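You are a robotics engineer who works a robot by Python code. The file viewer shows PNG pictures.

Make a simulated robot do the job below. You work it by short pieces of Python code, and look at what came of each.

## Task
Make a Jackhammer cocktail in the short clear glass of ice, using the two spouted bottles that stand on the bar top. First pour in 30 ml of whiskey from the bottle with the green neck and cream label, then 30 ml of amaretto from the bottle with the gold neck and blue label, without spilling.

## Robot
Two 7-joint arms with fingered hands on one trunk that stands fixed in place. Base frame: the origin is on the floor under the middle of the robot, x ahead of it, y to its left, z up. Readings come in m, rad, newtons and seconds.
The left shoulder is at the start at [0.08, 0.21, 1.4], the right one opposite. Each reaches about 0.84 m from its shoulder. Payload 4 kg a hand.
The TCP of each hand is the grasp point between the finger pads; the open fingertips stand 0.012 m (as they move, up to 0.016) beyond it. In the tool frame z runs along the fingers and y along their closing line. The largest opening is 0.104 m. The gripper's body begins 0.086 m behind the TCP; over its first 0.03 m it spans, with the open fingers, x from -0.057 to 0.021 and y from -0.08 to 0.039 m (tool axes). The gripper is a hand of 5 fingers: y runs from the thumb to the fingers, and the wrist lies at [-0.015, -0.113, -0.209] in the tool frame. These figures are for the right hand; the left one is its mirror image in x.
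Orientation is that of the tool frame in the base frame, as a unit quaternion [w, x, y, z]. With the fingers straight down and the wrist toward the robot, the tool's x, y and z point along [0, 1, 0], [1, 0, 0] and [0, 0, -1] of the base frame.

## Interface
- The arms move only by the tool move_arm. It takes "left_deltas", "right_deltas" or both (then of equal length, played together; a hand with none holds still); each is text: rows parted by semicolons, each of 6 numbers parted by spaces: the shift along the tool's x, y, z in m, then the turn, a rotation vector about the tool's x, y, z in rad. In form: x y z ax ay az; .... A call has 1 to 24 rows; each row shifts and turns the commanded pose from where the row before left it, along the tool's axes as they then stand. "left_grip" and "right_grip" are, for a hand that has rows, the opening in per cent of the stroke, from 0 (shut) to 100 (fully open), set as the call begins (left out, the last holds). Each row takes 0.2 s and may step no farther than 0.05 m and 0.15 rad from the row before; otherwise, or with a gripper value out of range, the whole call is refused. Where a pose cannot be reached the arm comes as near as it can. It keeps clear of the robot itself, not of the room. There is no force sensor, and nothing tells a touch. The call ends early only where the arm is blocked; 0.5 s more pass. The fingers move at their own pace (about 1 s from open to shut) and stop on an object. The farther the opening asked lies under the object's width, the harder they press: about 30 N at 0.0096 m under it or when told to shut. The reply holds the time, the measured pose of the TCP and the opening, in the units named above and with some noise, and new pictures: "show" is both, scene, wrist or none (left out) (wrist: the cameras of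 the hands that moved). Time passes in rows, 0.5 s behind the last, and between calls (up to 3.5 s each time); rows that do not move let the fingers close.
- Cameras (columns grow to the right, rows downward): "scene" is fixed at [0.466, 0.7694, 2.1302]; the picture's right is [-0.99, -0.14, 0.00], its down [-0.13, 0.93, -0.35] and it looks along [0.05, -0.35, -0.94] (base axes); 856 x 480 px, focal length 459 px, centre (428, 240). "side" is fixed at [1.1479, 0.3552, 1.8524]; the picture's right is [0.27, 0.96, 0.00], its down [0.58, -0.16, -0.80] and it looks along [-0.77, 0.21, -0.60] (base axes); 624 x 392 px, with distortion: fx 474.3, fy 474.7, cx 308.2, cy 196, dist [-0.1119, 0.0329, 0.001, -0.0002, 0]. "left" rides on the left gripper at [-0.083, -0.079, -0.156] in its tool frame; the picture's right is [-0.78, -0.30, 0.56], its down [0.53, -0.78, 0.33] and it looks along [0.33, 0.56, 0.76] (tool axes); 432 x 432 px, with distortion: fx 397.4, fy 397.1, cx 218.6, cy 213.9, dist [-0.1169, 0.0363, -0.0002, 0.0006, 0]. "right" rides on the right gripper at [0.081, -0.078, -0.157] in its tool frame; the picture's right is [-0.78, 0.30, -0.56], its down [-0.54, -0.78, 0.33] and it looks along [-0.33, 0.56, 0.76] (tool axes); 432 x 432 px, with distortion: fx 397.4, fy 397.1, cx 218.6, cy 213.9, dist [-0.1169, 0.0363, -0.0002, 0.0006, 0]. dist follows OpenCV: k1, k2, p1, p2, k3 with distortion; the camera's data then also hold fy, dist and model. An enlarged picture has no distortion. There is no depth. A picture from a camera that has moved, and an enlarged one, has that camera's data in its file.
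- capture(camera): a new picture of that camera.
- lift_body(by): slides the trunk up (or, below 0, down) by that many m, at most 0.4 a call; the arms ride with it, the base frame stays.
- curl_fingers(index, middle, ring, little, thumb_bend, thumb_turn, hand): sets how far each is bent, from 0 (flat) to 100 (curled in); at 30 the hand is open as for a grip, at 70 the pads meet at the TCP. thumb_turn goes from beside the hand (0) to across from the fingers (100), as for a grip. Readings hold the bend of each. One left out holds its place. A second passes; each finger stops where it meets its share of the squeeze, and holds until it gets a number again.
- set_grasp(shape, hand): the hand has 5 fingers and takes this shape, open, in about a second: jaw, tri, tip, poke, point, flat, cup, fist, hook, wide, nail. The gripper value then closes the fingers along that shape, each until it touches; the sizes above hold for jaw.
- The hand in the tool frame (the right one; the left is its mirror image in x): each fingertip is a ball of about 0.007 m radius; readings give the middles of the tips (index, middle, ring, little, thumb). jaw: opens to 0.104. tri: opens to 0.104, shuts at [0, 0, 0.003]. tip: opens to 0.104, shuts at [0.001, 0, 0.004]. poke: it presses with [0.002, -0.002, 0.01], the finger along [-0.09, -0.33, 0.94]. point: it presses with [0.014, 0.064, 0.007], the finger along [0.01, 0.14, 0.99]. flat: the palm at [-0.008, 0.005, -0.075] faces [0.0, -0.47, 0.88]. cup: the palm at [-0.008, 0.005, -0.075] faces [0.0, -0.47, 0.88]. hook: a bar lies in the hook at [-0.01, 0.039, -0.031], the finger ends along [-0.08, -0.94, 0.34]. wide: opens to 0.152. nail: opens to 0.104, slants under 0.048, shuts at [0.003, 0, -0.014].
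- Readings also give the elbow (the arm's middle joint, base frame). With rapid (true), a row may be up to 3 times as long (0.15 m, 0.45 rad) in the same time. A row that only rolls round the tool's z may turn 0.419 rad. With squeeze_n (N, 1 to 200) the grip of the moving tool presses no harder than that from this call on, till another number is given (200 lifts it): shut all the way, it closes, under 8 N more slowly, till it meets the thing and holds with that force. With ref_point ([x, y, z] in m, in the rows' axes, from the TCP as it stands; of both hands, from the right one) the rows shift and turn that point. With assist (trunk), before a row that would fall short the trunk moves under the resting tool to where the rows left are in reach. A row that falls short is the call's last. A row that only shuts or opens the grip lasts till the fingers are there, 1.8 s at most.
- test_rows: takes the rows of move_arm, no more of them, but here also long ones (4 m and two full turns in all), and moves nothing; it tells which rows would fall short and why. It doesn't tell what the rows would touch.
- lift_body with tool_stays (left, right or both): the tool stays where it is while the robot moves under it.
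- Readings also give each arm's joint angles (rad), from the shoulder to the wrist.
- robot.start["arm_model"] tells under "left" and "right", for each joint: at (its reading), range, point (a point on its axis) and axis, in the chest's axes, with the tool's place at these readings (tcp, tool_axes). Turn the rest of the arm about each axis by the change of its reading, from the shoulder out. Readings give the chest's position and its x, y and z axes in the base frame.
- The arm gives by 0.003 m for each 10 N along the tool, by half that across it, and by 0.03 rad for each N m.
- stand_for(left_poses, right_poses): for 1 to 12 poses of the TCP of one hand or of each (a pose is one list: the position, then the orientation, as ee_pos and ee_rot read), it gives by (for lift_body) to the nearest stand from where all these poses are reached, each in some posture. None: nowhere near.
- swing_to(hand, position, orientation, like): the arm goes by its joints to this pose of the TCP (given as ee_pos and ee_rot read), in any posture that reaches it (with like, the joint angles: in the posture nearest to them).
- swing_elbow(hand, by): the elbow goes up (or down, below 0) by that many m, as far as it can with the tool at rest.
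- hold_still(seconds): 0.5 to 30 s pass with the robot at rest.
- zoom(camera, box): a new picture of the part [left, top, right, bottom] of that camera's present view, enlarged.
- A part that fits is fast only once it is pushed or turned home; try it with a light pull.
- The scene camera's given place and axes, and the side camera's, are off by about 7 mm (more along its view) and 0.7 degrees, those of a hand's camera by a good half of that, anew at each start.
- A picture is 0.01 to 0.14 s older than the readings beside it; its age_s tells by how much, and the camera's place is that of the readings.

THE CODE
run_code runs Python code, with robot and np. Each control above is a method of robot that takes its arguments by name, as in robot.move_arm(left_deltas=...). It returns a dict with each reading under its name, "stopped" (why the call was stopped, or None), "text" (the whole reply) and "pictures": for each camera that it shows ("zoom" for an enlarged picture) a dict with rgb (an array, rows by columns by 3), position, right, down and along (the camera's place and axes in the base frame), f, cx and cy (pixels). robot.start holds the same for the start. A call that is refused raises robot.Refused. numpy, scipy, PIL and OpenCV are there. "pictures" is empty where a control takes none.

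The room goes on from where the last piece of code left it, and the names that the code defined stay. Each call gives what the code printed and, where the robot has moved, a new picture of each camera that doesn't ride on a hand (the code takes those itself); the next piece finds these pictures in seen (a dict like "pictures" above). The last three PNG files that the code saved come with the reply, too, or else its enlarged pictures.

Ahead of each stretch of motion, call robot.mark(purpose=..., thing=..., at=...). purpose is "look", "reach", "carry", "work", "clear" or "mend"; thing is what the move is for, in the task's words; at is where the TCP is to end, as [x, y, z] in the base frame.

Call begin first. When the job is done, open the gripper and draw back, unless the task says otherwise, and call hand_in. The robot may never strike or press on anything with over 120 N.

Request:
begin()

```text
The code runs in /workdir/runs/start0.
time: 0.0
left_ee_pos: [0.3219, 0.4982, 1.4388]
left_ee_rot: [0.0, 0.708, 0.707, -0.002]
left_gripper_width: 0.1036
left_shape: jaw
left_bend: [30.0, 30.0, 30.0, 30.0, 30.0, 97.0]
left_fingertips: [[-0.0063, 0.0581, 0.0034], [0.0105, 0.0593, 0.0036], [0.0276, 0.0595, -0.0001], [0.043, 0.0568, -0.0187], [0.0001, -0.0586, 0.0019]]
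left_joint angles: [1.649, 1.613, -0.559, 1.504, 1.63, -1.941, -0.079]
left_elbow: [0.0451, 0.5082, 1.3968]
right_ee_pos: [0.4926, 0.0512, 1.3572]
right_ee_rot: [-0.001, 0.707, 0.707, 0.0]
right_gripper_width: 0.1035
right_shape: jaw
right_bend: [30.0, 30.0, 30.0, 30.0, 30.0, 97.0]
right_fingertips: [[0.0057, 0.0579, 0.003], [-0.0102, 0.0593, 0.0037], [-0.0284, 0.0591, 0.0002], [-0.0426, 0.0572, -0.019], [-0.0001, -0.0589, 0.0014]]
right_joint angles: [0.01, 1.684, -1.075, 1.473, 0.949, -1.93, 1.21]
right_elbow: [0.3781, -0.2275, 1.424]
trunk travel left (down, up): [-0.775, 0.065]
chest position: [0.0028, 0.0021, 1.4004]
chest axes: [[1.0, 0.0, -0.0021], [0.0, 1.0, -0.0017], [0.0021, 0.0017, 1.0]]
at 0 s; pictures: scene, side
```

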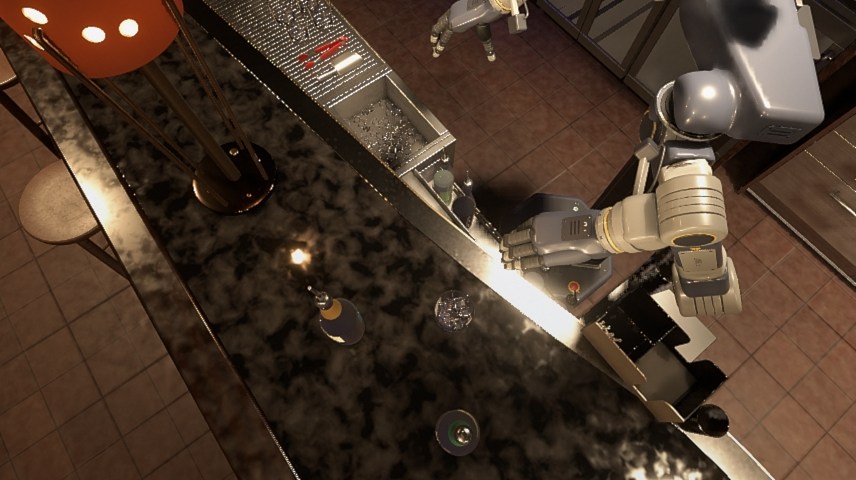

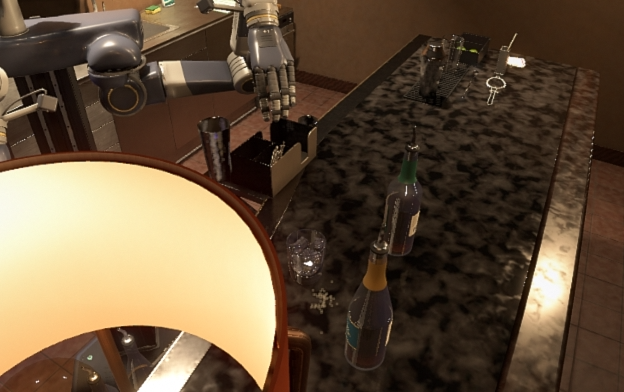

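```python
import json
print(robot.start.keys())
print(robot.start['arm_model'])
for k,v in robot.start['pictures'].items():
    print(k,{a:b for a,b in v.items() if a!='rgb'})
from PIL import Image
import cv2
def sv(p,n):
    Image.fromarray(p['rgb']).save(n)
z1=robot.zoom(camera='scene',box=[290,260,410,360])['pictures']['zoom']; sv(z1,'a.png')
z2=robot.zoom(camera='scene',box=[400,270,520,470])['pictures']['zoom']; sv(z2,'b.png')
z3=robot.zoom(camera='side',box=[270,110,450,380])['pictures']['zoom']; sv(z3,'c.png')
for v in (z1,z2,z3): print({a:b for a,b in v.items() if a!='rgb'},v['rgb'].shape)
```

```text
dict_keys(['stopped', 'text', 'time', 'left_ee_pos', 'left_ee_rot', 'left_gripper_width', 'left_shape', 'left_bend', 'left_fingertips', 'left_joint angles', 'left_elbow', 'right_ee_pos', 'right_ee_rot', 'right_gripper_width', 'right_shape', 'right_bend', 'right_fingertips', 'right_joint angles', 'right_elbow', 'trunk travel left (down, up)', 'chest position', 'chest axes', 'pictures', 'arm_model'])
{'left': {'at': [1.64881, 1.61234, -0.55798, 1.5043, 1.63084, -1.94046, -0.07784], 'range': [[-1.8675, 1.8675], [-1.15192, 2.16421], [-2.56563, 2.56563], [0.03491, 2.56563], [-2.86234, 2.86234], [-2.00713, 2.00713], [-3.00197, 3.00197]], 'point': [[0.0769, 0.2076, 0.0706], [0.077, 0.2077, 0.0006], [0.07, 0.2973, 0.0045], [0.043, 0.5064, -0.0035], [0.0955, 0.4933, 0.0784], [0.2021, 0.5078, 0.2517], [0.2443, 0.5079, 0.1959]], 'axis': [[-0.0021, -0.0017, 1.0], [0.997, 0.078, 0.0022], [0.078, -0.996, -0.043], [0.8451, 0.089, -0.5271], [-0.5225, -0.071, -0.8497], [0.0622, -0.997, 0.0451], [-0.6042, -0.0017, 0.7968]], 'slides': [False, False, False, False, False, False, False], 'tcp': [0.3162, 0.4932, 0.0428], 'tool_axes': [[-0.0002, 1.0, 0.002], [1.0, 0.0002, 0.003], [0.003,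 0.002, -1.0]]}, 'right': {'at': [0.01047, 1.68512, -1.07565, 1.47271, 0.94998, -1.92999, 1.20916], 'range': [[-1.8675, 1.8675], [-1.15192, 2.16421], [-2.56563, 2.56563], [0.03491, 2.56563], [-2.86234, 2.86234], [-2.00713, 2.00713], [-3.00197, 3.00197]], 'point': [[0.0769, -0.2124, 0.0699], [0.077, -0.2123, -0.0001], [0.1664, -0.2133, 0.0104], [0.3759, -0.2331, 0.0253], [0.361, -0.1472, 0.0702], [0.3715, 0.0311, 0.1687], [0.4138, 0.0313, 0.1129]], 'axis': [[0.0021, 0.0017, -1.0], [-0.0105, -0.9999, -0.0017], [0.9932, -0.0106, 0.1162], [-0.1072, -0.4755, 0.8732], [0.0516, 0.8744, 0.4825], [0.7453, -0.3553, 0.5642], [0.6042, 0.0021, -0.7968]], 'slides': [False, False, False, False, False, False, False], 'tcp': [0.4856, 0.0467, -0.0402], 'tool_axes': [[0.0, 1.0, 0.0026], [1.0, 0.0, 0.003], [0.003, 0.0026, -1.0]]}}
scene {'position': array([0.466 , 0.7694, 2.1302]), 'right': array([-0.9903, -0.1391,  0.    ]), 'down': array([-0.1302,  0.9266, -0.3528]), 'along': array([ 0.0491, -0.3494, -0.9357]), 'f': 459.1, 'cx': 428.0, 'cy': 240.0, 'age_s': 0.049}
right {'position': array([0.4146, 0.1326, 1.5149]), 'right': array([ 0.2968, -0.7752,  0.5577]), 'down': array([-0.7773, -0.5354, -0.3304]), 'along': array([ 0.5547, -0.3355, -0.7615]), 'f': 397.4, 'cx': 218.6, 'cy': 213.9, 'fy': 397.1, 'dist': array([-0.1169,  0.0363, -0.0002,  0.0006,  0.    ]), 'model': 'radial', 'age_s': 0.044}
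left {'position': array([0.2428, 0.4158, 1.5975]), 'right': array([-0.2943, -0.7774, -0.5559]), 'down': array([-0.7774,  0.533 , -0.3339]), 'along': array([ 0.5559,  0.3339, -0.7613]), 'f': 397.4, 'cx': 218.6, 'cy': 213.9, 'fy': 397.1, 'dist': array([-0.1169,  0.0363, -0.0002,  0.0006,  0.    ]), 'model': 'radial', 'age_s': 0.034}
side {'position': array([1.1479, 0.3552, 1.8524]), 'right': array([0.2659, 0.964 , 0.    ]), 'down': array([ 0.5816, -0.1604, -0.7975]), 'along': array([-0.7688,  0.212 , -0.6033]), 'f': 474.3, 'cx': 308.2, 'cy': 196.0, 'fy': 474.7, 'dist': array([-0.1119,  0.0329,  0.001 , -0.0002,  0.    ]), 'model': 'radial', 'age_s': 0.026}
{'position': array([0.466 , 0.7694, 2.1302]), 'right': array([-0.9903, -0.1391,  0.    ]), 'down': array([-0.1302,  0.9266, -0.3528]), 'along': array([ 0.0491, -0.3494, -0.9357]), 'f': 2203.7, 'cx': 802.4, 'cy': -96.0, 'age_s': 0.049} (480, 856, 3)
{'position': array([0.466 , 0.7694, 2.1302]), 'right': array([-0.9903, -0.1391,  0.    ]), 'down': array([-0.1302,  0.9266, -0.3528]), 'along': array([ 0.0491, -0.3494, -0.9357]), 'f': 1101.8, 'cx': 351.2, 'cy': -72.0, 'age_s': 0.049} (480, 856, 3)
{'position': array([1.1479, 0.3552, 1.8524]), 'right': array([0.2659, 0.964 , 0.    ]), 'down': array([ 0.5816, -0.1604, -0.7975]), 'along': array([-0.7688,  0.212 , -0.6033]), 'f': 668.3, 'cx': 236.8, 'cy': 122.7, 'age_s': 0.026} (388, 624, 3)
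at 0 s; pictures: a.png, b.png, c.png
```

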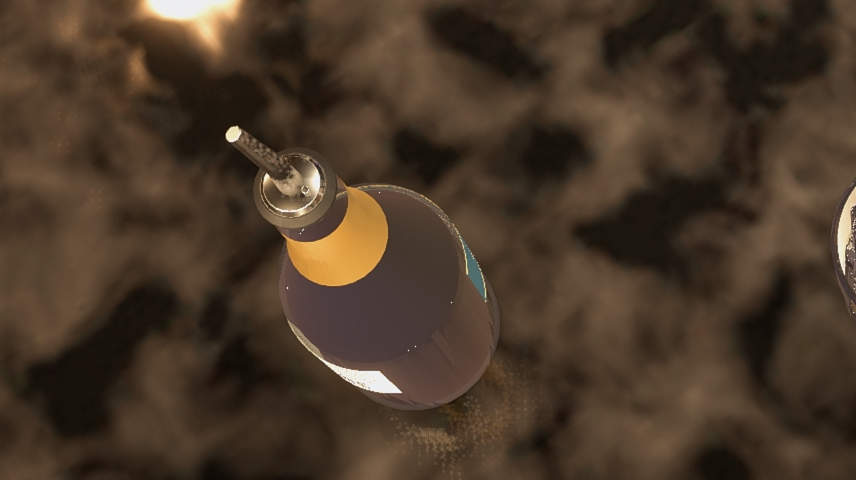

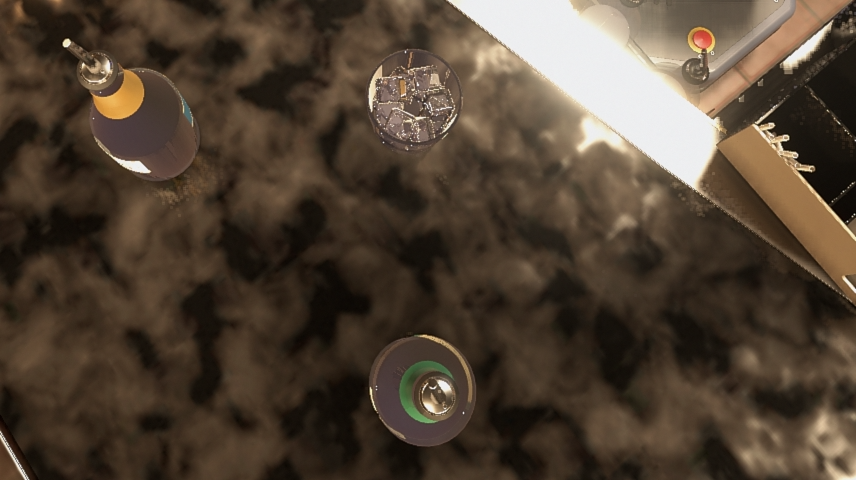

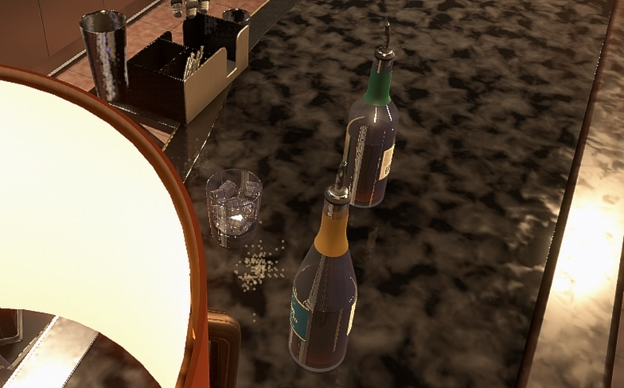

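```python
Z={}
def zm(cam,box,name):
    p=robot.zoom(camera=cam,box=box)['pictures']['zoom']; sv(p,name+'.png'); Z[name]=p
    print(name,p['f'],p['cx'],p['cy'],p['rgb'].shape); return p
zm('side',[360,115,470,185],'w_top')
zm('side',[330,205,440,275],'a_top')
zm('side',[255,220,365,290],'g_side')
```

```text
w_top 2583.9 -277.6 448.5 (388, 624, 3)
a_top 2602.8 -113.9 -49.4 (388, 624, 3)
g_side 2615.5 301.9 -132.5 (388, 624, 3)
at 0 s; pictures: w_top.png, a_top.png, g_side.png
```

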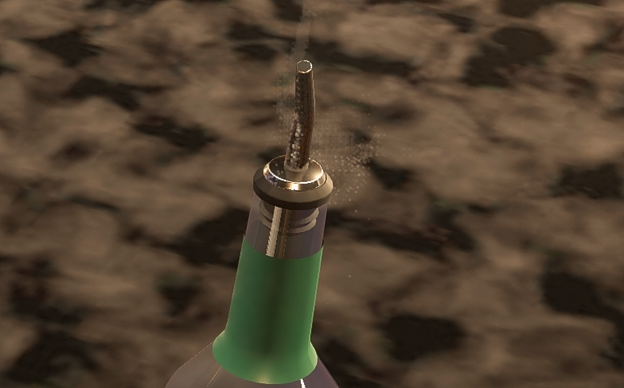

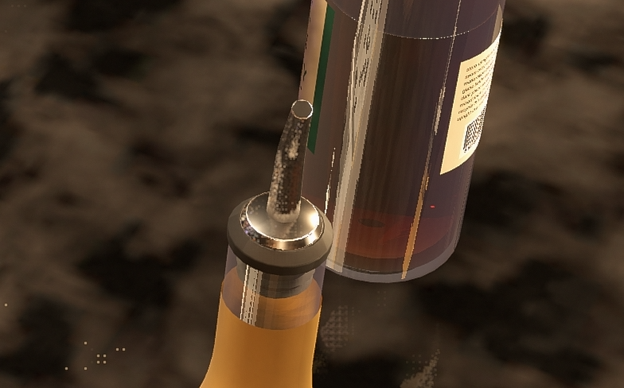

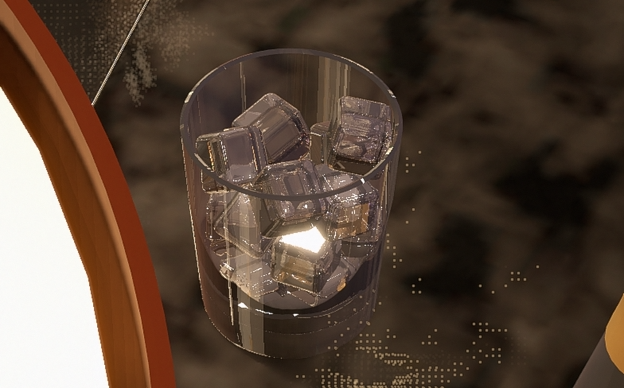

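```python
zm('scene',[400,400,520,467],'w_sc')
zm('scene',[395,278,515,345],'g_sc')
zm('side',[330,180,470,268],'w_bot')
```

```text
w_sc 3274.9 199.7 -1140.3 (480, 856, 3)
g_sc 3274.9 235.4 -270.0 (480, 856, 3)
w_bot 2064.1 -93.2 70.5 (388, 624, 3)
at 0 s; pictures: w_sc.png, g_sc.png, w_bot.png
```

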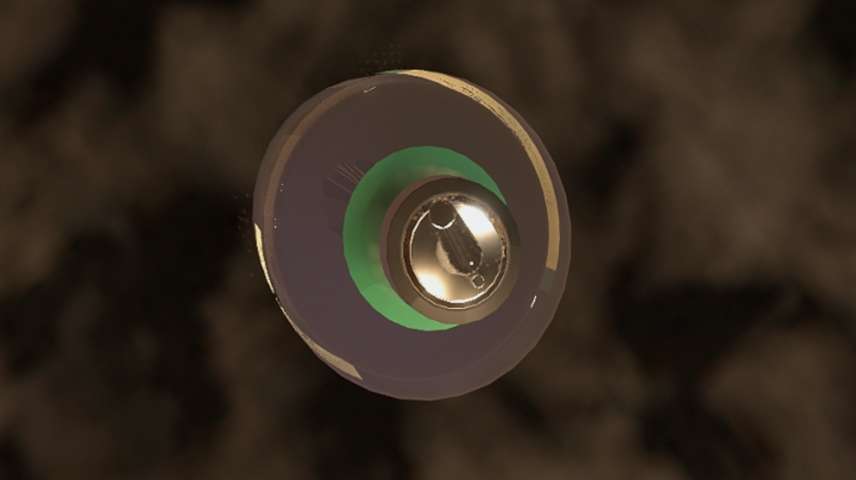

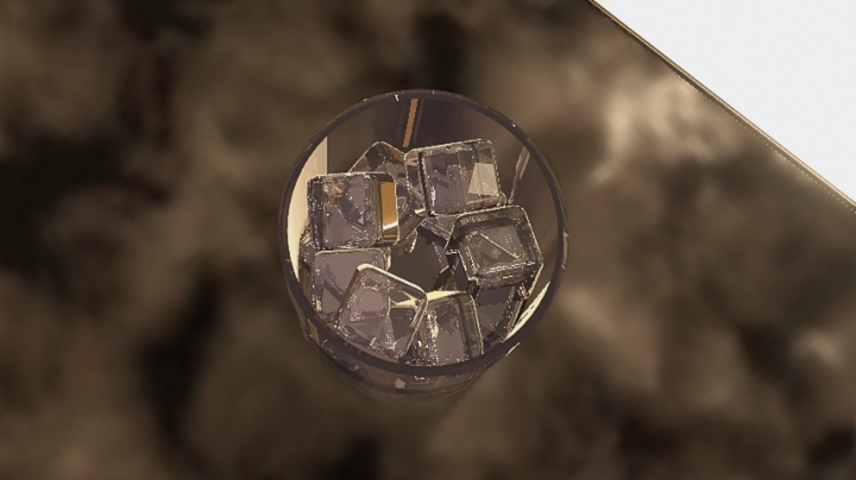

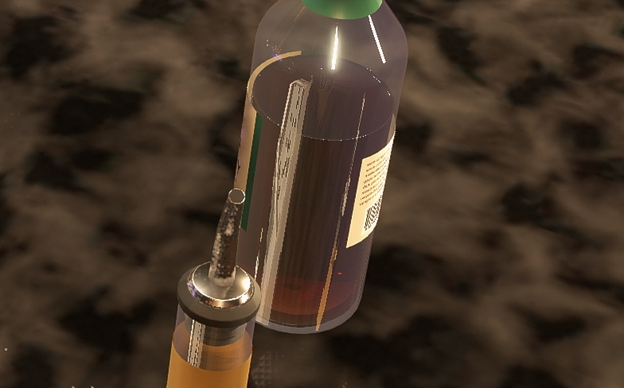

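```python
sv(robot.start['pictures']['left'],'l.png');sv(robot.start['pictures']['right'],'r.png')
zm('side',[300,285,440,373],'a_bot')
```

```text
a_bot 2009.7 43.6 -378.2 (388, 624, 3)
at 0 s; pictures: l.png, r.png, a_bot.png
```

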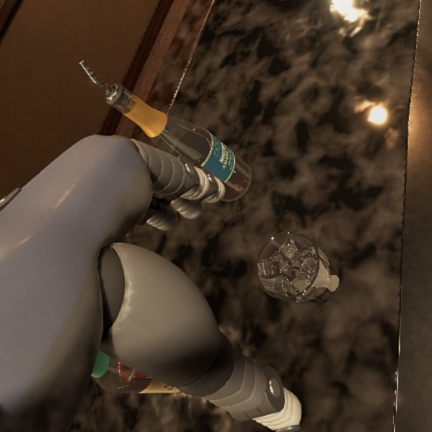

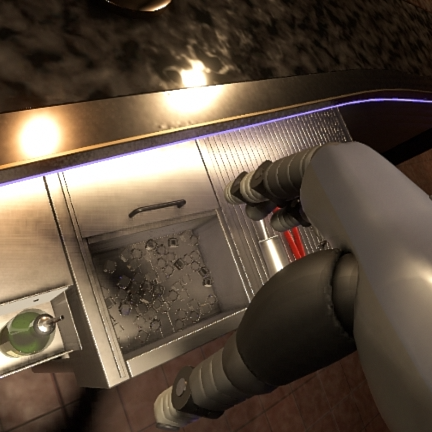

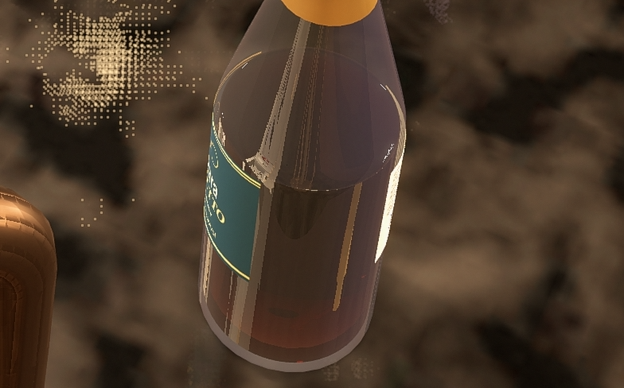

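```python
zm('left',[60,40,180,160],'a_l')
zm('left',[240,215,350,325],'g_l')
zm('left',[140,95,270,225],'ab_l')
def ray(p,u,v):
    d=p['along']+p['right']*(u-p['cx'])/p['f']+p['down']*(v-p['cy'])/p.get('fy',p['f'])
    return np.array(p['position']),d/np.linalg.norm(d)
def tri(*rs):
    A=np.zeros((3,3));b=np.zeros(3)
    for o,d in rs:
        M=np.eye(3)-np.outer(d,d);A+=M;b+=M@o
    x=np.linalg.solve(A,b)
    return x,[round(float(np.linalg.norm(np.cross(x-o,d))),4) for o,d in rs]
def atz(r,z):
    o,d=r; return o+d*(z-o[2])/d[2]
def proj(p,X):
    X=np.atleast_2d(X)-p['position']; z=X@p['along']
    return np.stack([p['cx']+p['f']*(X@p['right'])/z,p['cy']+p.get('fy',p['f'])*(X@p['down'])/z],-1)
Z['a_sc']=z1
print('w tip',tri(ray(Z['w_sc'],442,214),ray(Z['w_top'],304.5,66)))
print('w cap',tri(ray(Z['w_sc'],456,250),ray(Z['w_top'],295,174)))
print('a tip',tri(ray(z1,233,134),ray(Z['a_top'],302,109)))
print('a cap',tri(ray(z1,293,185),ray(Z['a_top'],282,221)))
print('g rim',tri(ray(Z['g_sc'],423,233),ray(Z['g_side'],291,124)))
```

```text
a_l 1351.3 562.7 615.8 (432, 432, 3)
g_l 1522.6 -82.3 -3.9 (432, 432, 3)
ab_l 1301.0 261.4 395.2 (432, 432, 3)
w tip (array([0.41085837, 0.78089236, 1.40089392]), [0.005, 0.005])
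w cap (array([0.40316498, 0.78857128, 1.3500437 ]), [0.0053, 0.0053])
a tip (array([0.67968264, 0.60321663, 1.40767842]), [0.0059, 0.0059])
a cap (array([0.66912905, 0.60713449, 1.35722434]), [0.0061, 0.0061])
g rim (array([0.43614353, 0.55397747, 1.16773658]), [0.0069, 0.0069])
at 0 s; pictures: a_l.png, g_l.png, ab_l.png
```

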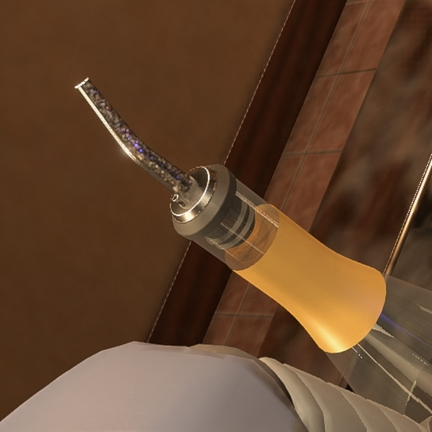

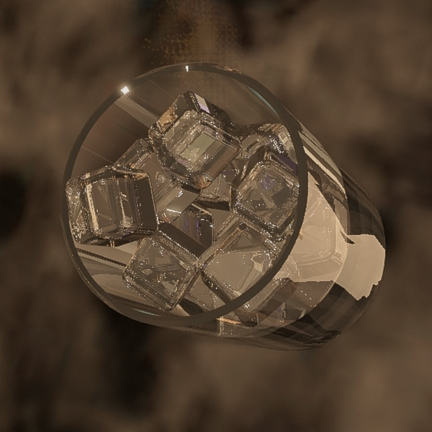

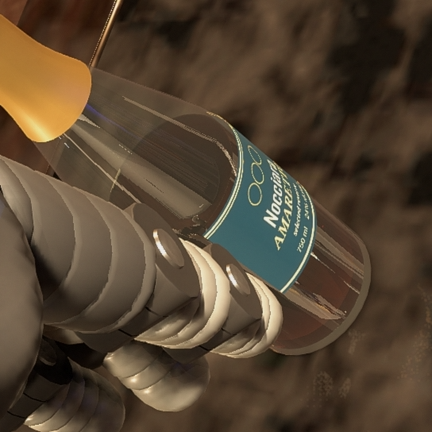

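```python
from scipy.spatial.transform import Rotation as Rot
from PIL import ImageDraw
def q2R(q): return Rot.from_quat([q[1],q[2],q[3],q[0]]).as_matrix()
def R2q(R):
    q=Rot.from_matrix(R).as_quat(); return [float(q[3]),float(q[0]),float(q[1]),float(q[2])]
S=robot.start
def tips(r,h): return np.array(r[h+'_ee_pos'])+np.array(r[h+'_fingertips'])@q2R(r[h+'_ee_rot']).T
def overlay(p,pts,name,rad=None,up=1):
    im=Image.fromarray(p['rgb']); im=im.resize((im.width*up,im.height*up),Image.BICUBIC); d=ImageDraw.Draw(im)
    for X in np.atleast_2d(pts):
        u,v=proj(p,X)[0]*up
        r=2 if rad is None else up*rad*p['f']/((X-p['position'])@p['along'])
        d.ellipse([u-r,v-r,u+r,v+r],outline=(0,255,0))
    im.save(name)
p=zm('scene',[485,220,605,287],'lh_sc'); overlay(p,tips(S,'left'),'o1.png',0.007); print(proj(p,tips(S,'left')))
p=zm('scene',[405,0,525,67],'rh_sc'); overlay(p,tips(S,'right'),'o2.png',0.007); print(proj(p,tips(S,'right')))
p=zm('side',[220,60,330,130],'lh_side'); overlay(p,tips(S,'left'),'o3.png',0.007); print(proj(p,tips(S,'left')))
for n in ('o1','o2','o3'): Image.open(n+'.png').save(n+'.png')
```

```text
lh_sc 3274.9 -406.6 143.7 (480, 856, 3)
[[139.03766879 139.99775958]
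 [127.40691496 208.77571912]
 [122.53865511 274.99614069]
 [141.81270502 316.94366073]
 [658.2454854  232.12907091]]
rh_sc 3274.9 164.1 1712.0 (480, 856, 3)
[[215.70843806 382.99722781]
 [218.12355627 342.78656242]
 [226.98213512 287.2271917 ]
 [240.69352109 201.98803623]
 [607.64145744 406.66668563]]
lh_side 2571.5 494.6 746.8 (388, 624, 3)
[[280.5563721  345.69572559]
 [329.84810882 341.72128881]
 [378.73857532 326.07596441]
 [419.97093548 267.56053518]
 [234.5274063  194.9832027 ]]
at 0 s; pictures: o1.png, o2.png, o3.png
```

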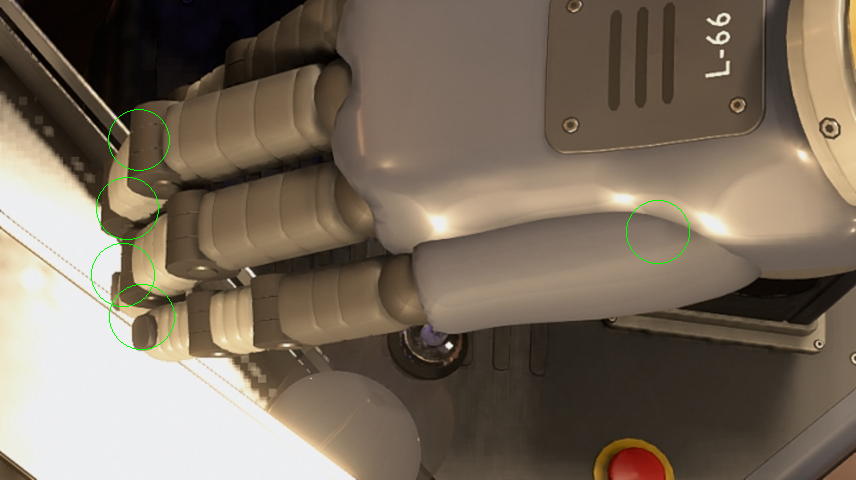

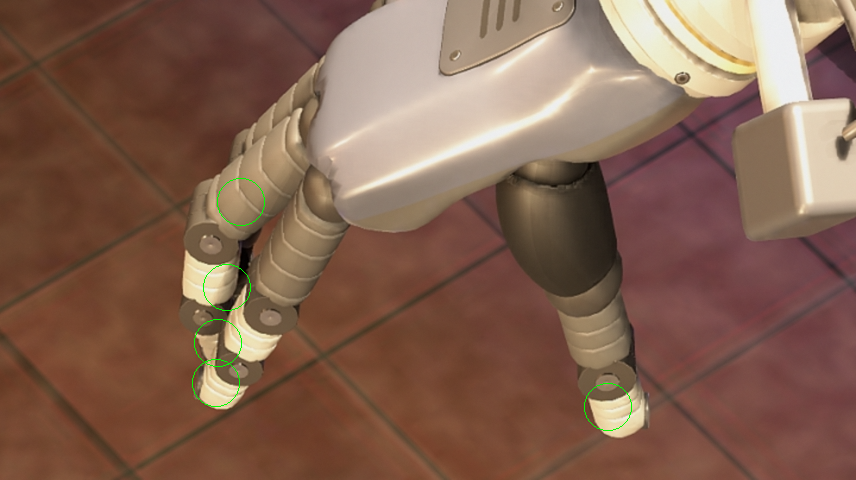

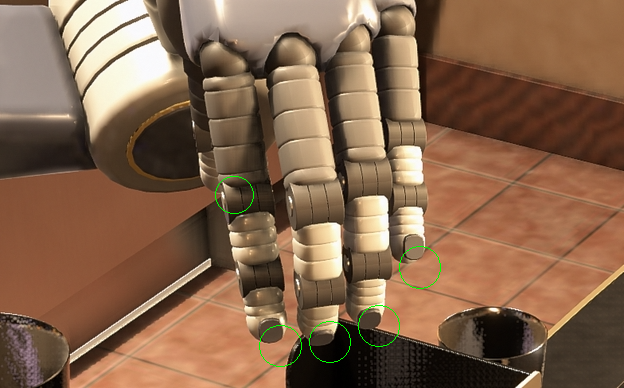

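```python
from scipy.optimize import least_squares
def adj(p,c):
    # c: 3 pos, 3 rot in camera axes
    M=np.stack([p['right'],p['down'],p['along']],1)
    U,_,Vt=np.linalg.svd(M);M=U@Vt
    q=dict(p); q['position']=p['position']+M@c[:3]; M2=M@Rot.from_rotvec(c[3:]).as_matrix()
    q['right'],q['down'],q['along']=M2.T; return q
camof=lambda n:'scene' if n.endswith('_sc') else ('left' if n.endswith('_l') else 'side')
TL,TR=tips(S,'left'),tips(S,'right')
known=[('rh_sc',TR[0],(222,386),5),('rh_sc',TR[4],(616,414),5),('lh_sc',TL[3],(157,330),8),
 ('lh_side',TL[0],(266,322),4),('lh_side',TL[1],(318,322),4),('lh_side',TL[2],(366,305),4),('lh_side',TL[3],(408,242),4)]
obs={'wtip':[('w_sc',442,214),('w_top',304.5,66)],
 'wcap':[('w_sc',456,251),('w_top',294.5,176)],
 'atip':[('a_sc',233,134),('a_top',302,109),('a_l',82,83)],
 'acap':[('a_sc',293,185),('a_top',281,222),('a_l',194,195)],
 'grim':[('g_sc',423,233),('g_side',291,124),('g_l',184,195)]}
names=list(obs)
def unpack(x): return {'scene':x[:6],'side':x[6:12],'left':x[12:18]},dict(zip(names,x[18:].reshape(-1,3)))
def res(x):
    C,P=unpack(x);r=[]
    for k,c in C.items():
        s=0.55 if k=='left' else 1
        r+=list(c[:3]/(s*np.array([.004,.004,.007])))+list(c[3:]/(s*0.007))
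    for n,X,uv,s in known: r+=list((proj(adj(Z[n],C[camof(n)]),X)[0]-uv)/s)
    for k in names:
        for n,u,v in obs[k]: r+=list((proj(adj(Z[n],C[camof(n)]),P[k])[0]-(u,v))/1.5)
    return np.array(r)
x0=np.r_[np.zeros(18),np.concatenate([tri(*[ray(Z[n],u,v) for n,u,v in obs[k]])[0] for k in names])]
sol=least_squares(res,x0);C,P=unpack(sol.x)
np.set_printoptions(precision=4,suppress=True,linewidth=160)
print(C,P,sol.cost); print(np.round(sol.fun,1))
cov=np.linalg.inv(sol.jac.T@sol.jac);print(np.sqrt(np.diag(cov))[18:].reshape(-1,3))
for b in 'wa':
    d=P[b+'tip']-P[b+'cap'];print(b,d,np.degrees(np.arctan2(d[1],d[0])))
```

```text
{'scene': array([-0.0025,  0.    ,  0.0087,  0.0046,  0.002 , -0.0012]), 'side': array([ 0.0053,  0.0011, -0.0035, -0.0078,  0.0004, -0.0087]), 'left': array([-0.004 ,  0.0009,  0.0016, -0.001 , -0.0059,  0.002 ])} {'wtip': array([0.4155, 0.7789, 1.3976]), 'wcap': array([0.4078, 0.7868, 1.3456]), 'atip': array([0.6829, 0.6031, 1.4043]), 'acap': array([0.6726, 0.6069, 1.3534]), 'grim': array([0.4404, 0.5529, 1.1613])} 9.269306410708925
[-0.6  0.   1.2  0.7  0.3 -0.2  1.3  0.3 -0.5 -1.1  0.1 -1.2 -1.8  0.4  0.4 -0.3 -1.5  0.5 -0.5  0.6 -0.4 -0.1 -0.4  0.6  0.5 -0.1 -0.2 -1.   0.1 -0.5 -0.
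  0.7 -0.1  0.2 -0.4 -0.1 -0.1  0.1 -0.2 -0.   0.2 -0.2  0.1  0.2 -0.2  0.1  0.1 -0.1  0.4 -0.2  0.4 -0.2  0.4 -0.4  0.1  0.5 -0.5  0.2]
[[0.0016 0.0017 0.0016]
 [0.0016 0.0017 0.0017]
 [0.0015 0.0012 0.0014]
 [0.0015 0.0012 0.0016]
 [0.0015 0.0011 0.0024]]
w [ 0.0077 -0.0078  0.052 ] -45.4431840002386
a [ 0.0102 -0.0038  0.0508] -20.203896085753506
at 0 s; pictures: none, as the robot has not moved
```

```python
def cam(n): return adj(Z[n],C[camof(n)])
def sil(n,pts,ax):
    out=[]
    for u,v in pts:
        o,d=ray(cam(n),u,v); t=((np.array(ax[:2])-o[:2])@d[:2])/(d[:2]@d[:2]); X=o+t*d
        out.append((round(float(np.cross(np.r_[d[:2]/np.linalg.norm(d[:2]),0],np.r_[X[:2]-ax[:2],0])[2]),4),round(float(X[2]),4)))
    return out
def onc(n,pts,ax,r,far=False):
    out=[]
    for u,v in pts:
        o,d=ray(cam(n),u,v); e=o[:2]-ax[:2]; a=d[:2]@d[:2]; b=e@d[:2]; c=e@e-r*r
        t=(-b+(1 if far else -1)*np.sqrt(max(b*b-a*c,0)))/a; out.append(round(float((o+t*d)[2]),4))
    return out
W=P['wcap'];A=P['acap'];G=P['grim']
print('w',sil('w_bot',[(246,100),(401,100),(368,270),(254,45),(409,55),(238,170),(385,180)],W))
print('a',sil('a_bot',[(213,110),(407,125),(199,290),(377,300),(262,5),(381,5)],A))
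print('g',sil('g_side',[(180,125),(403,122),(201,290),(378,270)],G))
print('w base',onc('w_bot',[(303,334)],W,0.038),'a base',onc('a_bot',[(290,373)],A,0.04),'g base',onc('g_side',[(290,360)],G,0.036))
print('w lvl',onc('w_bot',[(322,139)],W,0.035),onc('w_bot',[(322,54)],W,0.035,True),'a lvl',onc('a_bot',[(308,191)],A,0.037),onc('a_bot',[(308,47)],A,0.037,True))
print('w neck',sil('w_top',[(253,185),(334,188),(243,240),(323,250),(228,325),(311,335),(213,348),(317,358),(296,66),(313,66)],W))
print('g sc',[np.linalg.norm(atz(ray(cam('g_sc'),u,v),G[2])-G) for u,v in [(278,233),(569,233),(423,90),(423,377),(287,233),(560,233)]])
```

```text
w [(0.0384, 1.1909), (-0.0384, 1.2068), (-0.0385, 1.0896), (0.0382, 1.2265), (-0.0381, 1.2353), (0.0376, 1.1435), (-0.0382, 1.1535)]
a [(0.0395, 1.1906), (-0.0387, 1.2021), (0.0384, 1.0651), (-0.0396, 1.0827), (0.0242, 1.2562), (-0.021, 1.2669)]
g [(0.0427, 1.1632), (-0.043, 1.1655), (0.0361, 1.0713), (-0.0354, 1.0834)]
w base [1.0673] a base [1.072] g base [1.068]
w lvl [1.1999] [1.2009] a lvl [1.1938] [1.1932]
w neck [(0.0145, 1.3394), (-0.0152, 1.3429), (0.015, 1.3146), (-0.0152, 1.3153), (0.0158, 1.2749), (-0.0163, 1.276), (0.0202, 1.2631), (-0.0201, 1.2658), (0.0058, 1.3914), (-0.0002, 1.3923)]
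g sc [np.float64(0.04318242683119027), np.float64(0.043162241614659036), np.float64(0.043412959239500476), np.float64(0.04271945727520714), np.float64(0.040512564175808584), np.float64(0.04049129428031209)]
at 0 s; pictures: none, as the robot has not moved
```

```python
zm('side',[350,188,454,254],'w_ref');zm('side',[320,290,424,376],'a_ref');zm('side',[256,222,360,288],'g_ref')
zm('scene',[550,260,780,450],'c_sc');zm('side',[170,95,340,215],'c_side')
zm('left',[60,330,220,432],'w_l')
import time
for n in ('c_sc','c_side','w_l'): sv(Z[n],n+'2.png')
```

```text
w_ref 2761.0 -239.6 47.1 (388, 624, 3)
a_ref 2060.2 29.2 -409.5 (388, 624, 3)
g_ref 2775.4 313.2 -152.1 (388, 624, 3)
c_sc 1159.8 -170.7 -50.5 (480, 856, 3)
c_side 1514.7 484.8 327.1 (388, 624, 3)
w_l 1018.0 428.4 -168.2 (432, 432, 3)
at 0 s; pictures: c_sc2.png, c_side2.png, w_l2.png
```

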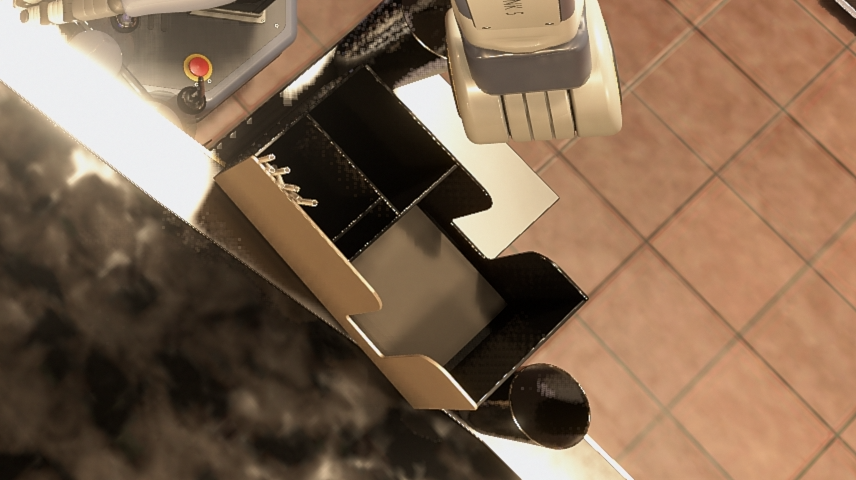

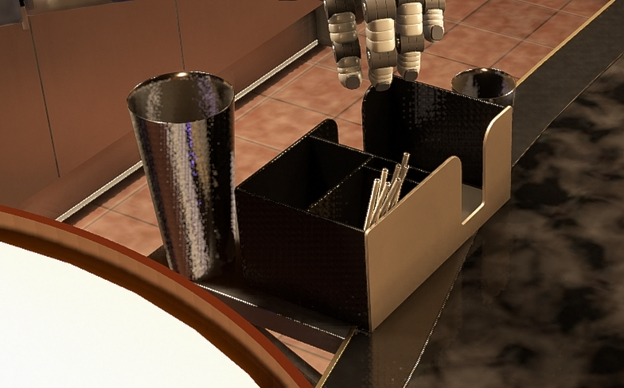

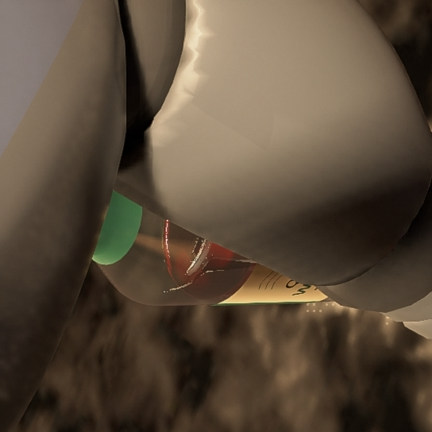

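```python
def T2(a,b): return tri(ray(cam('c_sc'),*a),ray(cam('c_side'),*b))
print('caddy near right top',T2((253,157),(366,232)))
print('caddy near left top',T2((368,66),(236,188)))
print('caddy far right top',T2((477,407),(511,107)))
print('caddy far left top',T2((588,297),(393,77)))
print('caddy near right bot',T2((216,177),(371,333)))
print('straw',T2((316,203),(406,154)))
print('tin2',T2((550,406),(484,84)))
print('tin1',T2((448,20),(181,96)))
sc=adj(S['pictures']['scene'],C['scene'])
print('lamp',atz(ray(sc,234,178),1.08))
print('edge',[atz(ray(sc,u,v),1.068) for u,v in [(400,180),(500,255),(585,325),(770,475)]])
AM=S['arm_model']['left']
q0=np.array(AM['at']);PT=np.array(AM['point']);AX=np.array(AM['axis']);AX/=np.linalg.norm(AX,axis=1)[:,None];RG=np.array(AM['range'])
CH=np.array(S['chest position']);CHR=np.array(S['chest axes']).T
R0=np.array(AM['tool_axes']).T;U,_,Vt=np.linalg.svd(R0);R0=U@Vt
def fk(q,ch=None):
    ch=CH if ch is None else ch
    R=np.eye(3);t=np.zeros(3);pts=[]
    for i in range(7):
        pts.append(R@PT[i]+t)
        Ri=Rot.from_rotvec(AX[i]*(q[i]-q0[i])).as_matrix()
        t=t+R@(PT[i]-Ri@PT[i]);R=R@Ri
    return ch+CHR@(R@np.array(AM['tcp'])+t),CHR@R@R0,ch+np.array(pts)@CHR.T
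print(fk(q0),S['left_ee_pos'])
```

```text
caddy near right top (array([0.1456, 0.5373, 1.167 ]), [0.0, 0.0])
caddy near left top (array([0.0485, 0.4448, 1.1642]), [0.0002, 0.0002])
caddy far right top (array([-0.0274,  0.7078,  1.1643]), [0.001, 0.001])
caddy far left top (array([-0.1202,  0.6145,  1.1607]), [0.0035, 0.0035])
caddy near right bot (array([0.1442, 0.5366, 1.0632]), [0.0011, 0.0011])
straw (array([0.1137, 0.5785, 1.2155]), [0.0004, 0.0004])
tin2 (array([-0.087 ,  0.6984,  1.158 ]), [0.0006, 0.0006])
tin1 (array([0.0116, 0.4153, 1.2338]), [0.005, 0.005])
lamp [1.0374 0.2733 1.08  ]
edge [array([0.6176, 0.2129, 1.068 ]), array([0.3441, 0.3814, 1.068 ]), array([0.1364, 0.5237, 1.068 ]), array([-0.2467,  0.7814,  1.068 ])]
(array([0.3191, 0.4954, 1.4417]), array([[-0.0002,  1.    ,  0.0009],
       [ 1.    ,  0.0002,  0.0003],
       [ 0.0003,  0.0009, -1.    ]]), array([[0.0798, 0.2098, 1.4705],
       [0.0798, 0.2098, 1.4005],
       [0.0728, 0.2994, 1.4042],
       [0.0458, 0.5085, 1.3959],
       [0.0985, 0.4955, 1.4778],
       [0.2054, 0.5103, 1.6508],
       [0.2475, 0.5103, 1.5949]])) [0.3219, 0.4982, 1.4388]
at 0 s; pictures: none, as the robot has not moved
```

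```python
Rr=q2R(S['right_ee_rot']);pr=np.array(S['right_ee_pos'])
def intool(p,u,v,x,R,t):
    o,d=ray(p,u,v);o=R.T@(o-t);d=R.T@d;return o+d*(x-o[0])/d[0]
for nm,u,v,x in [('PIP',271,317,.016),('DIP',238,370,.014),('MCP',320,190,.009),('tip',222,386,.006),('prox in',348,228,.008),('prox in2',300,300,.008),('thIP',607,381,.009),('th tip',616,414,0),('th in',582,375,0),('th in',560,325,0),('th in',548,292,0),('th in',510,245,0),('th in',497,190,0),('th out',622,280,0),('th out',614,220,0),('palm',400,230,.02),('palm',470,180,.02),('palm',440,203,.02)]:
    print(nm,intool(cam('rh_sc'),u,v,x,Rr,pr))
zm('scene',[420,0,600,101],'rh2_sc'); zm('scene',[480,150,760,330],'arm_sc'); zm('side',[0,0,330,200],'arm_side')
```

```text
PIP [ 0.016   0.0425 -0.038 ]
DIP [ 0.014   0.0517 -0.0142]
MCP [ 0.009   0.0312 -0.0783]
tip [0.006  0.0571 0.0014]
prox in [ 0.008   0.0229 -0.0652]
prox in2 [ 0.008   0.0351 -0.0372]
thIP [ 0.009  -0.0548 -0.0205]
th tip [ 0.     -0.0595  0.0015]
th in [ 0.     -0.0477 -0.0123]
th in [ 0.     -0.0392 -0.0304]
th in [-0.     -0.0345 -0.0421]
th in [ 0.     -0.0221 -0.0575]
th in [ 0.     -0.0167 -0.0762]
th out [ 0.     -0.0545 -0.0494]
th out [ 0.     -0.0496 -0.0702]
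palm [ 0.02    0.0079 -0.0783]
palm [ 0.02   -0.0094 -0.0977]
palm [ 0.02   -0.0021 -0.089 ]
rh2_sc 2181.9 38.3 1140.6 (480, 856, 3)
arm_sc 1224.3 -84.0 240.0 (480, 856, 3)
arm_side 844.5 584.3 374.9 (388, 624, 3)
at 0 s; pictures: rh2_sc.png, arm_sc.png, arm_side.png
```

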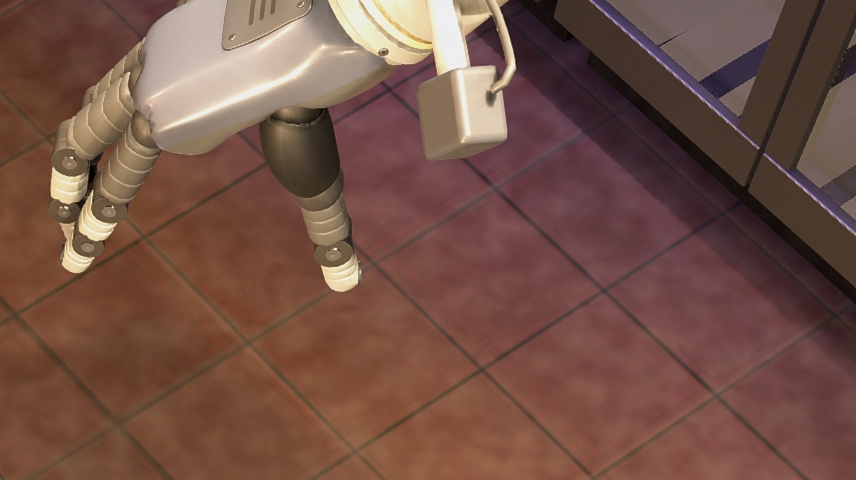

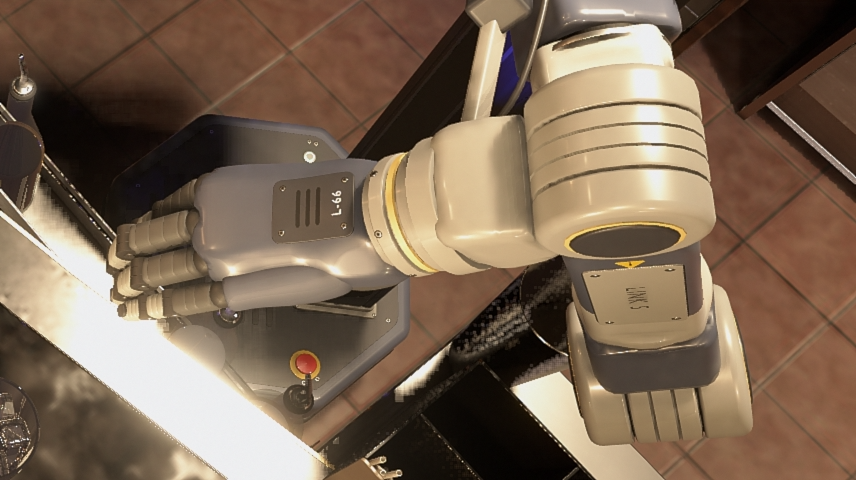

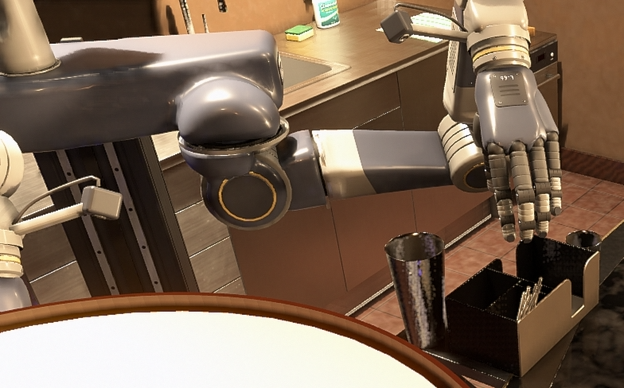

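```python
TZ=1.068
def Rz(a): return Rot.from_euler('z',a,degrees=True).as_matrix()
def Rg(az): return Rz(az)@np.array([[0,0,1],[0,1,0],[-1,0,0.]])   # x down, y left, z ahead
def ik(p,R,seed,w=0.02,ez=None,ch=None):
    def f(q):
        pp,RR,pts=fk(q,ch)
        r=np.r_[(pp-p)*10,Rot.from_matrix(R.T@RR).as_rotvec()*3,(q-seed)*w*0.1]
        if ez is not None: r=np.r_[r,(pts[3][2]-ez)*0.5]
        return r
    s=least_squares(f,np.clip(seed,RG[:,0]+.021,RG[:,1]-.021),bounds=(RG[:,0]+.02,RG[:,1]-.02))
    return s.x,np.linalg.norm(s.fun[:6])
# obstacles as point clouds
def cyl(c,prof,n=24):
    zs=np.arange(prof[0][0],prof[-1][0]+1e-6,0.008);rs=np.interp(zs,*zip(*prof));a=np.linspace(0,2*np.pi,n,endpoint=False)
    return np.array([[c[0]+r*np.cos(t),c[1]+r*np.sin(t),z] for z,r in zip(zs,rs) for t in a])
PW=[(TZ,.038),(1.23,.038),(1.265,.02),(1.28,.016),(1.345,.015),(1.35,.005),(1.40,.012)]
PA=[(TZ,.039),(1.20,.039),(1.265,.022),(1.30,.016),(1.352,.015),(1.357,.005),(1.407,.012)]
c0,c1,c2=np.array([.146,.537]),np.array([.0485,.445]),np.array([-.027,.708])
cad=np.array([[*(c0+a*(c1-c0)+b*(c2-c0)),z] for a in np.linspace(0,1,12) for b in np.linspace(0,1,22) for z in (1.09,1.13,1.167)])
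straw=np.array([[x,y,z] for x,y in [(.114,.578),(.125,.565),(.135,.55),(.138,.54),(.12,.555)] for z in (1.18,1.2,1.218)])
OB={'whisky':cyl(W,PW),'amar':cyl(A,PA),'glass':cyl(G,[(TZ,.036),(1.164,.043)]),'caddy':cad,'straw':straw,'tin':cyl([.012,.415],[(TZ,.03),(1.24,.047)])}
from scipy.spatial import cKDTree
KD={k:cKDTree(v) for k,v in OB.items()}
def seg(a,b,r,n=6): return [np.r_[np.array(a)+(np.array(b)-np.array(a))*t,r] for t in np.linspace(0,1,n)]
def hand_sph(op=0.059):
    s=[]
    for x,zt in [(-.006,.003),(.011,.004),(.028,0),(.043,-.019)]:
        s+=seg([x,.031,-.08],[x,op,zt],.008,9)
    s+=seg([.028,op+.005,-.035],[.043,op+.003,-.04],.01,2)
    s+=seg([0,-.033,-.085],[0,-.038,-.06],.017,3)+seg([0,-.045,-.04],[0,-op,.002],.009,6)
    for x in (-.003,.018,.038): s+=seg([x,.02,-.095],[x*.6+.006,-.04,-.125],.02,4)
    s+=seg([.015,-.055,-.13],[.015,-.113,-.209],.038,5)
    s+=[np.array([-.088,-.087,-.167,.026])]+seg([-.08,-.09,-.17],[0,-.08,-.16],.012,4)
    return np.array(s)
def spheres(q,op=.059,held=None,ch=None):
    p,R,pts=fk(q,ch);H=hand_sph(op)
    parts={'hand':np.c_[p+H[:,:3]@R.T,H[:,3]],'wrist':np.array([np.r_[pts[5],.056]]),'fore':np.array(seg(pts[4],pts[5],.045,8)+seg(pts[3],pts[4],.05,3)),'upper':np.array(seg(pts[2],pts[3],.052,7))}
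    if held is not None: parts['held']=np.c_[p+held[:,:3]@R.T,held[:,3]]
    return parts
def clear(q,skip=(),op=.059,held=None,ch=None):
    out={}
    for pn,s in spheres(q,op,held,ch).items():
        for k,t in KD.items():
            if k in skip: continue
            d=(t.query(s[:,:3])[0]-s[:,3]).min()
            if k not in out or d<out[k][0]: out[k]=(round(float(d),3),pn)
        if pn!='held':
            d=(s[:,2]-s[:,3]).min()-TZ
            if 'bar' not in out or d<out['bar'][0]: out['bar']=(round(float(d),3),pn)
    return {k:v for k,v in out.items() if v[0]<0.07}
DEP=0.012;GH=0.11
def grasp(c,az): 
    R=Rg(az); return np.array([c[0],c[1],TZ+GH])+R[:,2]*DEP,R
rng=np.random.default_rng(0)
def sols(p,R,ez):
    out=[]
    for i in range(14):
        q,e=ik(p,R,rng.uniform(RG[:,0],RG[:,1]),w=0.001,ez=ez)
        if e<0.003 and not any(np.abs(q-o).max()<.1 for o in out): out.append(q)
    return out
for nm,c,az in [('whisky',W,5),('whisky',W,15),('amar',A,18)]:
    p,R=grasp(c,az)
    for ez in (1.3,1.38):
        for q in sols(p,R,ez): print(nm,az,ez,np.round(q,2),np.round(fk(q)[2][3],2),clear(q,(nm,)))
```

```text
whisky 5 1.3 [ 1.73  1.21 -1.9   0.88  1.41  0.48  1.64] [0.02 0.49 1.3 ] {'caddy': (0.016, 'fore'), 'straw': (-0.032, 'fore'), 'tin': (0.016, 'upper'), 'bar': (0.039, 'wrist')}
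whisky 5 1.3 [ 1.73  1.21 -1.9   0.88 -1.73 -0.48 -1.51] [0.02 0.49 1.3 ] {'caddy': (0.016, 'fore'), 'straw': (-0.032, 'fore'), 'tin': (0.016, 'upper'), 'bar': (0.039, 'wrist')}
whisky 5 1.3 [ 0.79  1.21  1.9   0.88  0.36 -1.1  -0.55] [0.29 0.4  1.3 ] {'caddy': (0.061, 'fore'), 'straw': (0.059, 'fore'), 'bar': (0.039, 'wrist')}
whisky 5 1.3 [ 0.79  1.21  1.9   0.88 -2.78  1.1   2.6 ] [0.29 0.4  1.3 ] {'caddy': (0.061, 'fore'), 'straw': (0.059, 'fore'), 'bar': (0.039, 'wrist')}
whisky 5 1.38 [ 0.98  1.45  2.51  0.88 -0.14 -1.13 -0.88] [0.26 0.45 1.38] {'caddy': (0.069, 'fore'), 'straw': (0.055, 'fore'), 'bar': (0.039, 'wrist')}
whisky 5 1.38 [-1.39 -1.13  1.39  0.88 -1.94 -0.41 -1.46] [0.01 0.47 1.28] {'caddy': (0.007, 'fore'), 'straw': (-0.041, 'fore'), 'tin': (-0.01, 'upper'), 'bar': (0.039, 'wrist')}
whisky 5 1.38 [ 1.55  1.45 -2.51  0.88  2.    0.78  1.7 ] [0.07 0.51 1.38] {'caddy': (0.049, 'fore'), 'straw': (0.011, 'fore'), 'bar': (0.039, 'wrist')}
whisky 5 1.38 [-1.39 -1.13  1.39  0.88  1.2   0.41  1.68] [0.01 0.47 1.28] {'caddy': (0.007, 'fore'), 'straw': (-0.041, 'fore'), 'tin': (-0.01, 'upper'), 'bar': (0.039, 'wrist')}
whisky 15 1.3 [ 1.72  1.21 -1.92  1.    1.99  0.55  1.08] [0.02 0.49 1.3 ] {'caddy': (0.015, 'fore'), 'straw': (-0.03, 'fore'), 'tin': (0.017, 'upper'), 'bar': (0.039, 'wrist')}
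whisky 15 1.3 [-1.39 -1.13  1.35  1.    1.9   0.48  1.02] [0.01 0.48 1.28] {'caddy': (0.006, 'fore'), 'straw': (-0.038, 'fore'), 'tin': (-0.009, 'upper'), 'bar': (0.039, 'wrist')}
whisky 15 1.3 [ 0.66  1.21  1.92  1.    0.53 -0.95 -0.61] [0.32 0.37 1.3 ] {'bar': (0.039, 'wrist')}
whisky 15 1.3 [ 1.72  1.21 -1.92  1.   -1.15 -0.56 -2.06] [0.02 0.49 1.3 ] {'caddy': (0.015, 'fore'), 'straw': (-0.031, 'fore'), 'tin': (0.017, 'upper'), 'bar': (0.039, 'wrist')}
whisky 15 1.3 [-1.39 -1.13  1.35  1.   -1.24 -0.48 -2.12] [0.01 0.48 1.28] {'caddy': (0.006, 'fore'), 'straw': (-0.038, 'fore'), 'tin': (-0.009, 'upper'), 'bar': (0.039, 'wrist')}
whisky 15 1.3 [ 0.66  1.21  1.92  1.   -2.61  0.95  2.53] [0.32 0.37 1.3 ] {'bar': (0.039, 'wrist')}
whisky 15 1.38 [ 0.83  1.45  2.44  1.    0.16 -1.05 -0.95] [0.29 0.42 1.38] {'bar': (0.039, 'wrist')}
whisky 15 1.38 [ 1.55  1.45 -2.44  1.    2.34  0.8   1.35] [0.07 0.51 1.38] {'caddy': (0.047, 'fore'), 'straw': (0.013, 'fore'), 'bar': (0.039, 'wrist')}
whisky 15 1.38 [-1.39 -1.13  1.35  1.    1.9   0.48  1.02] [0.01 0.48 1.28] {'caddy': (0.006, 'fore'), 'straw': (-0.038, 'fore'), 'tin': (-0.009, 'upper'), 'bar': (0.039, 'wrist')}
whisky 15 1.38 [ 1.55  1.45 -2.44  1.   -0.8  -0.81 -1.8 ] [0.07 0.51 1.38] {'caddy': (0.047, 'fore'), 'straw': (0.013, 'fore'), 'bar': (0.039, 'wrist')}
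amar 18 1.3 [ 0.11  1.21  1.89  0.7   1.78 -0.48 -1.75] [0.36 0.22 1.3 ] {'glass': (0.041, 'wrist'), 'bar': (0.039, 'wrist')}
amar 18 1.3 [ 0.11  1.21  1.88  0.7  -1.36  0.48  1.39] [0.36 0.22 1.3 ] {'glass': (0.041, 'wrist'), 'bar': (0.039, 'wrist')}
amar 18 1.3 [ 0.85  1.21 -1.88  0.7   2.77  0.96  0.59] [0.25 0.43 1.3 ] {'glass': (0.039, 'fore'), 'bar': (0.039, 'wrist')}
amar 18 1.38 [ 0.26  1.41  2.55  0.7  -2.02  0.73  1.34] [0.37 0.28 1.37] {'glass': (0.041, 'wrist'), 'bar': (0.039, 'wrist')}
amar 18 1.38 [ 0.26  1.41  2.55  0.7   1.12 -0.73 -1.8 ] [0.37 0.28 1.37] {'glass': (0.041, 'wrist'), 'bar': (0.039, 'wrist')}
amar 18 1.38 [ 0.69  1.41 -2.55  0.7   0.16 -0.99 -2.25] [0.3  0.41 1.37] {'glass': (0.041, 'wrist'), 'bar': (0.039, 'wrist')}
at 0 s; pictures: none, as the robot has not moved
```

```python
pts=fk(np.array(S['left_joint angles']))[2]
a6=AX[5]
p=zm('scene',[600,120,800,330],'arm2_sc');overlay(cam('arm2_sc'),np.r_[pts[3:],[pts[5]+a6*d for d in (-.04,.04,.06,.08)]],'o1.png',0.004)
p=zm('side',[190,0,330,110],'arm2_side');overlay(cam('arm2_side'),np.r_[pts[3:],[pts[4]+(pts[5]-pts[4])*.3+a6*d for d in (0,.04,.06,.08)]],'o2.png',0.004)
p=zm('scene',[580,295,680,355],'st_sc');overlay(cam('st_sc'),straw[2::3],'o3.png',0.002)
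for n in ('o1','o2','o3'): Image.open(n+'.png').save(n+'.png')
r=robot.test_rows(left_deltas='0 0 0.02 0 0 0');print(r['text'])
```

```text
arm2_sc 1049.4 -122.3 274.3 (480, 856, 3)
arm2_side 1603.5 479.4 680.1 (388, 624, 3)
st_sc 3672.8 -1188.0 -440.0 (480, 856, 3)
every row is in reach
left fingertips at the last pose, as now bent (base frame): [[0.379, 0.491, 1.418], [0.38, 0.508, 1.417], [0.381, 0.525, 1.421], [0.378, 0.54, 1.439], [0.262, 0.497, 1.419]]
at 0 s; pictures: scene, side, o1.png, o2.png, o3.png
```

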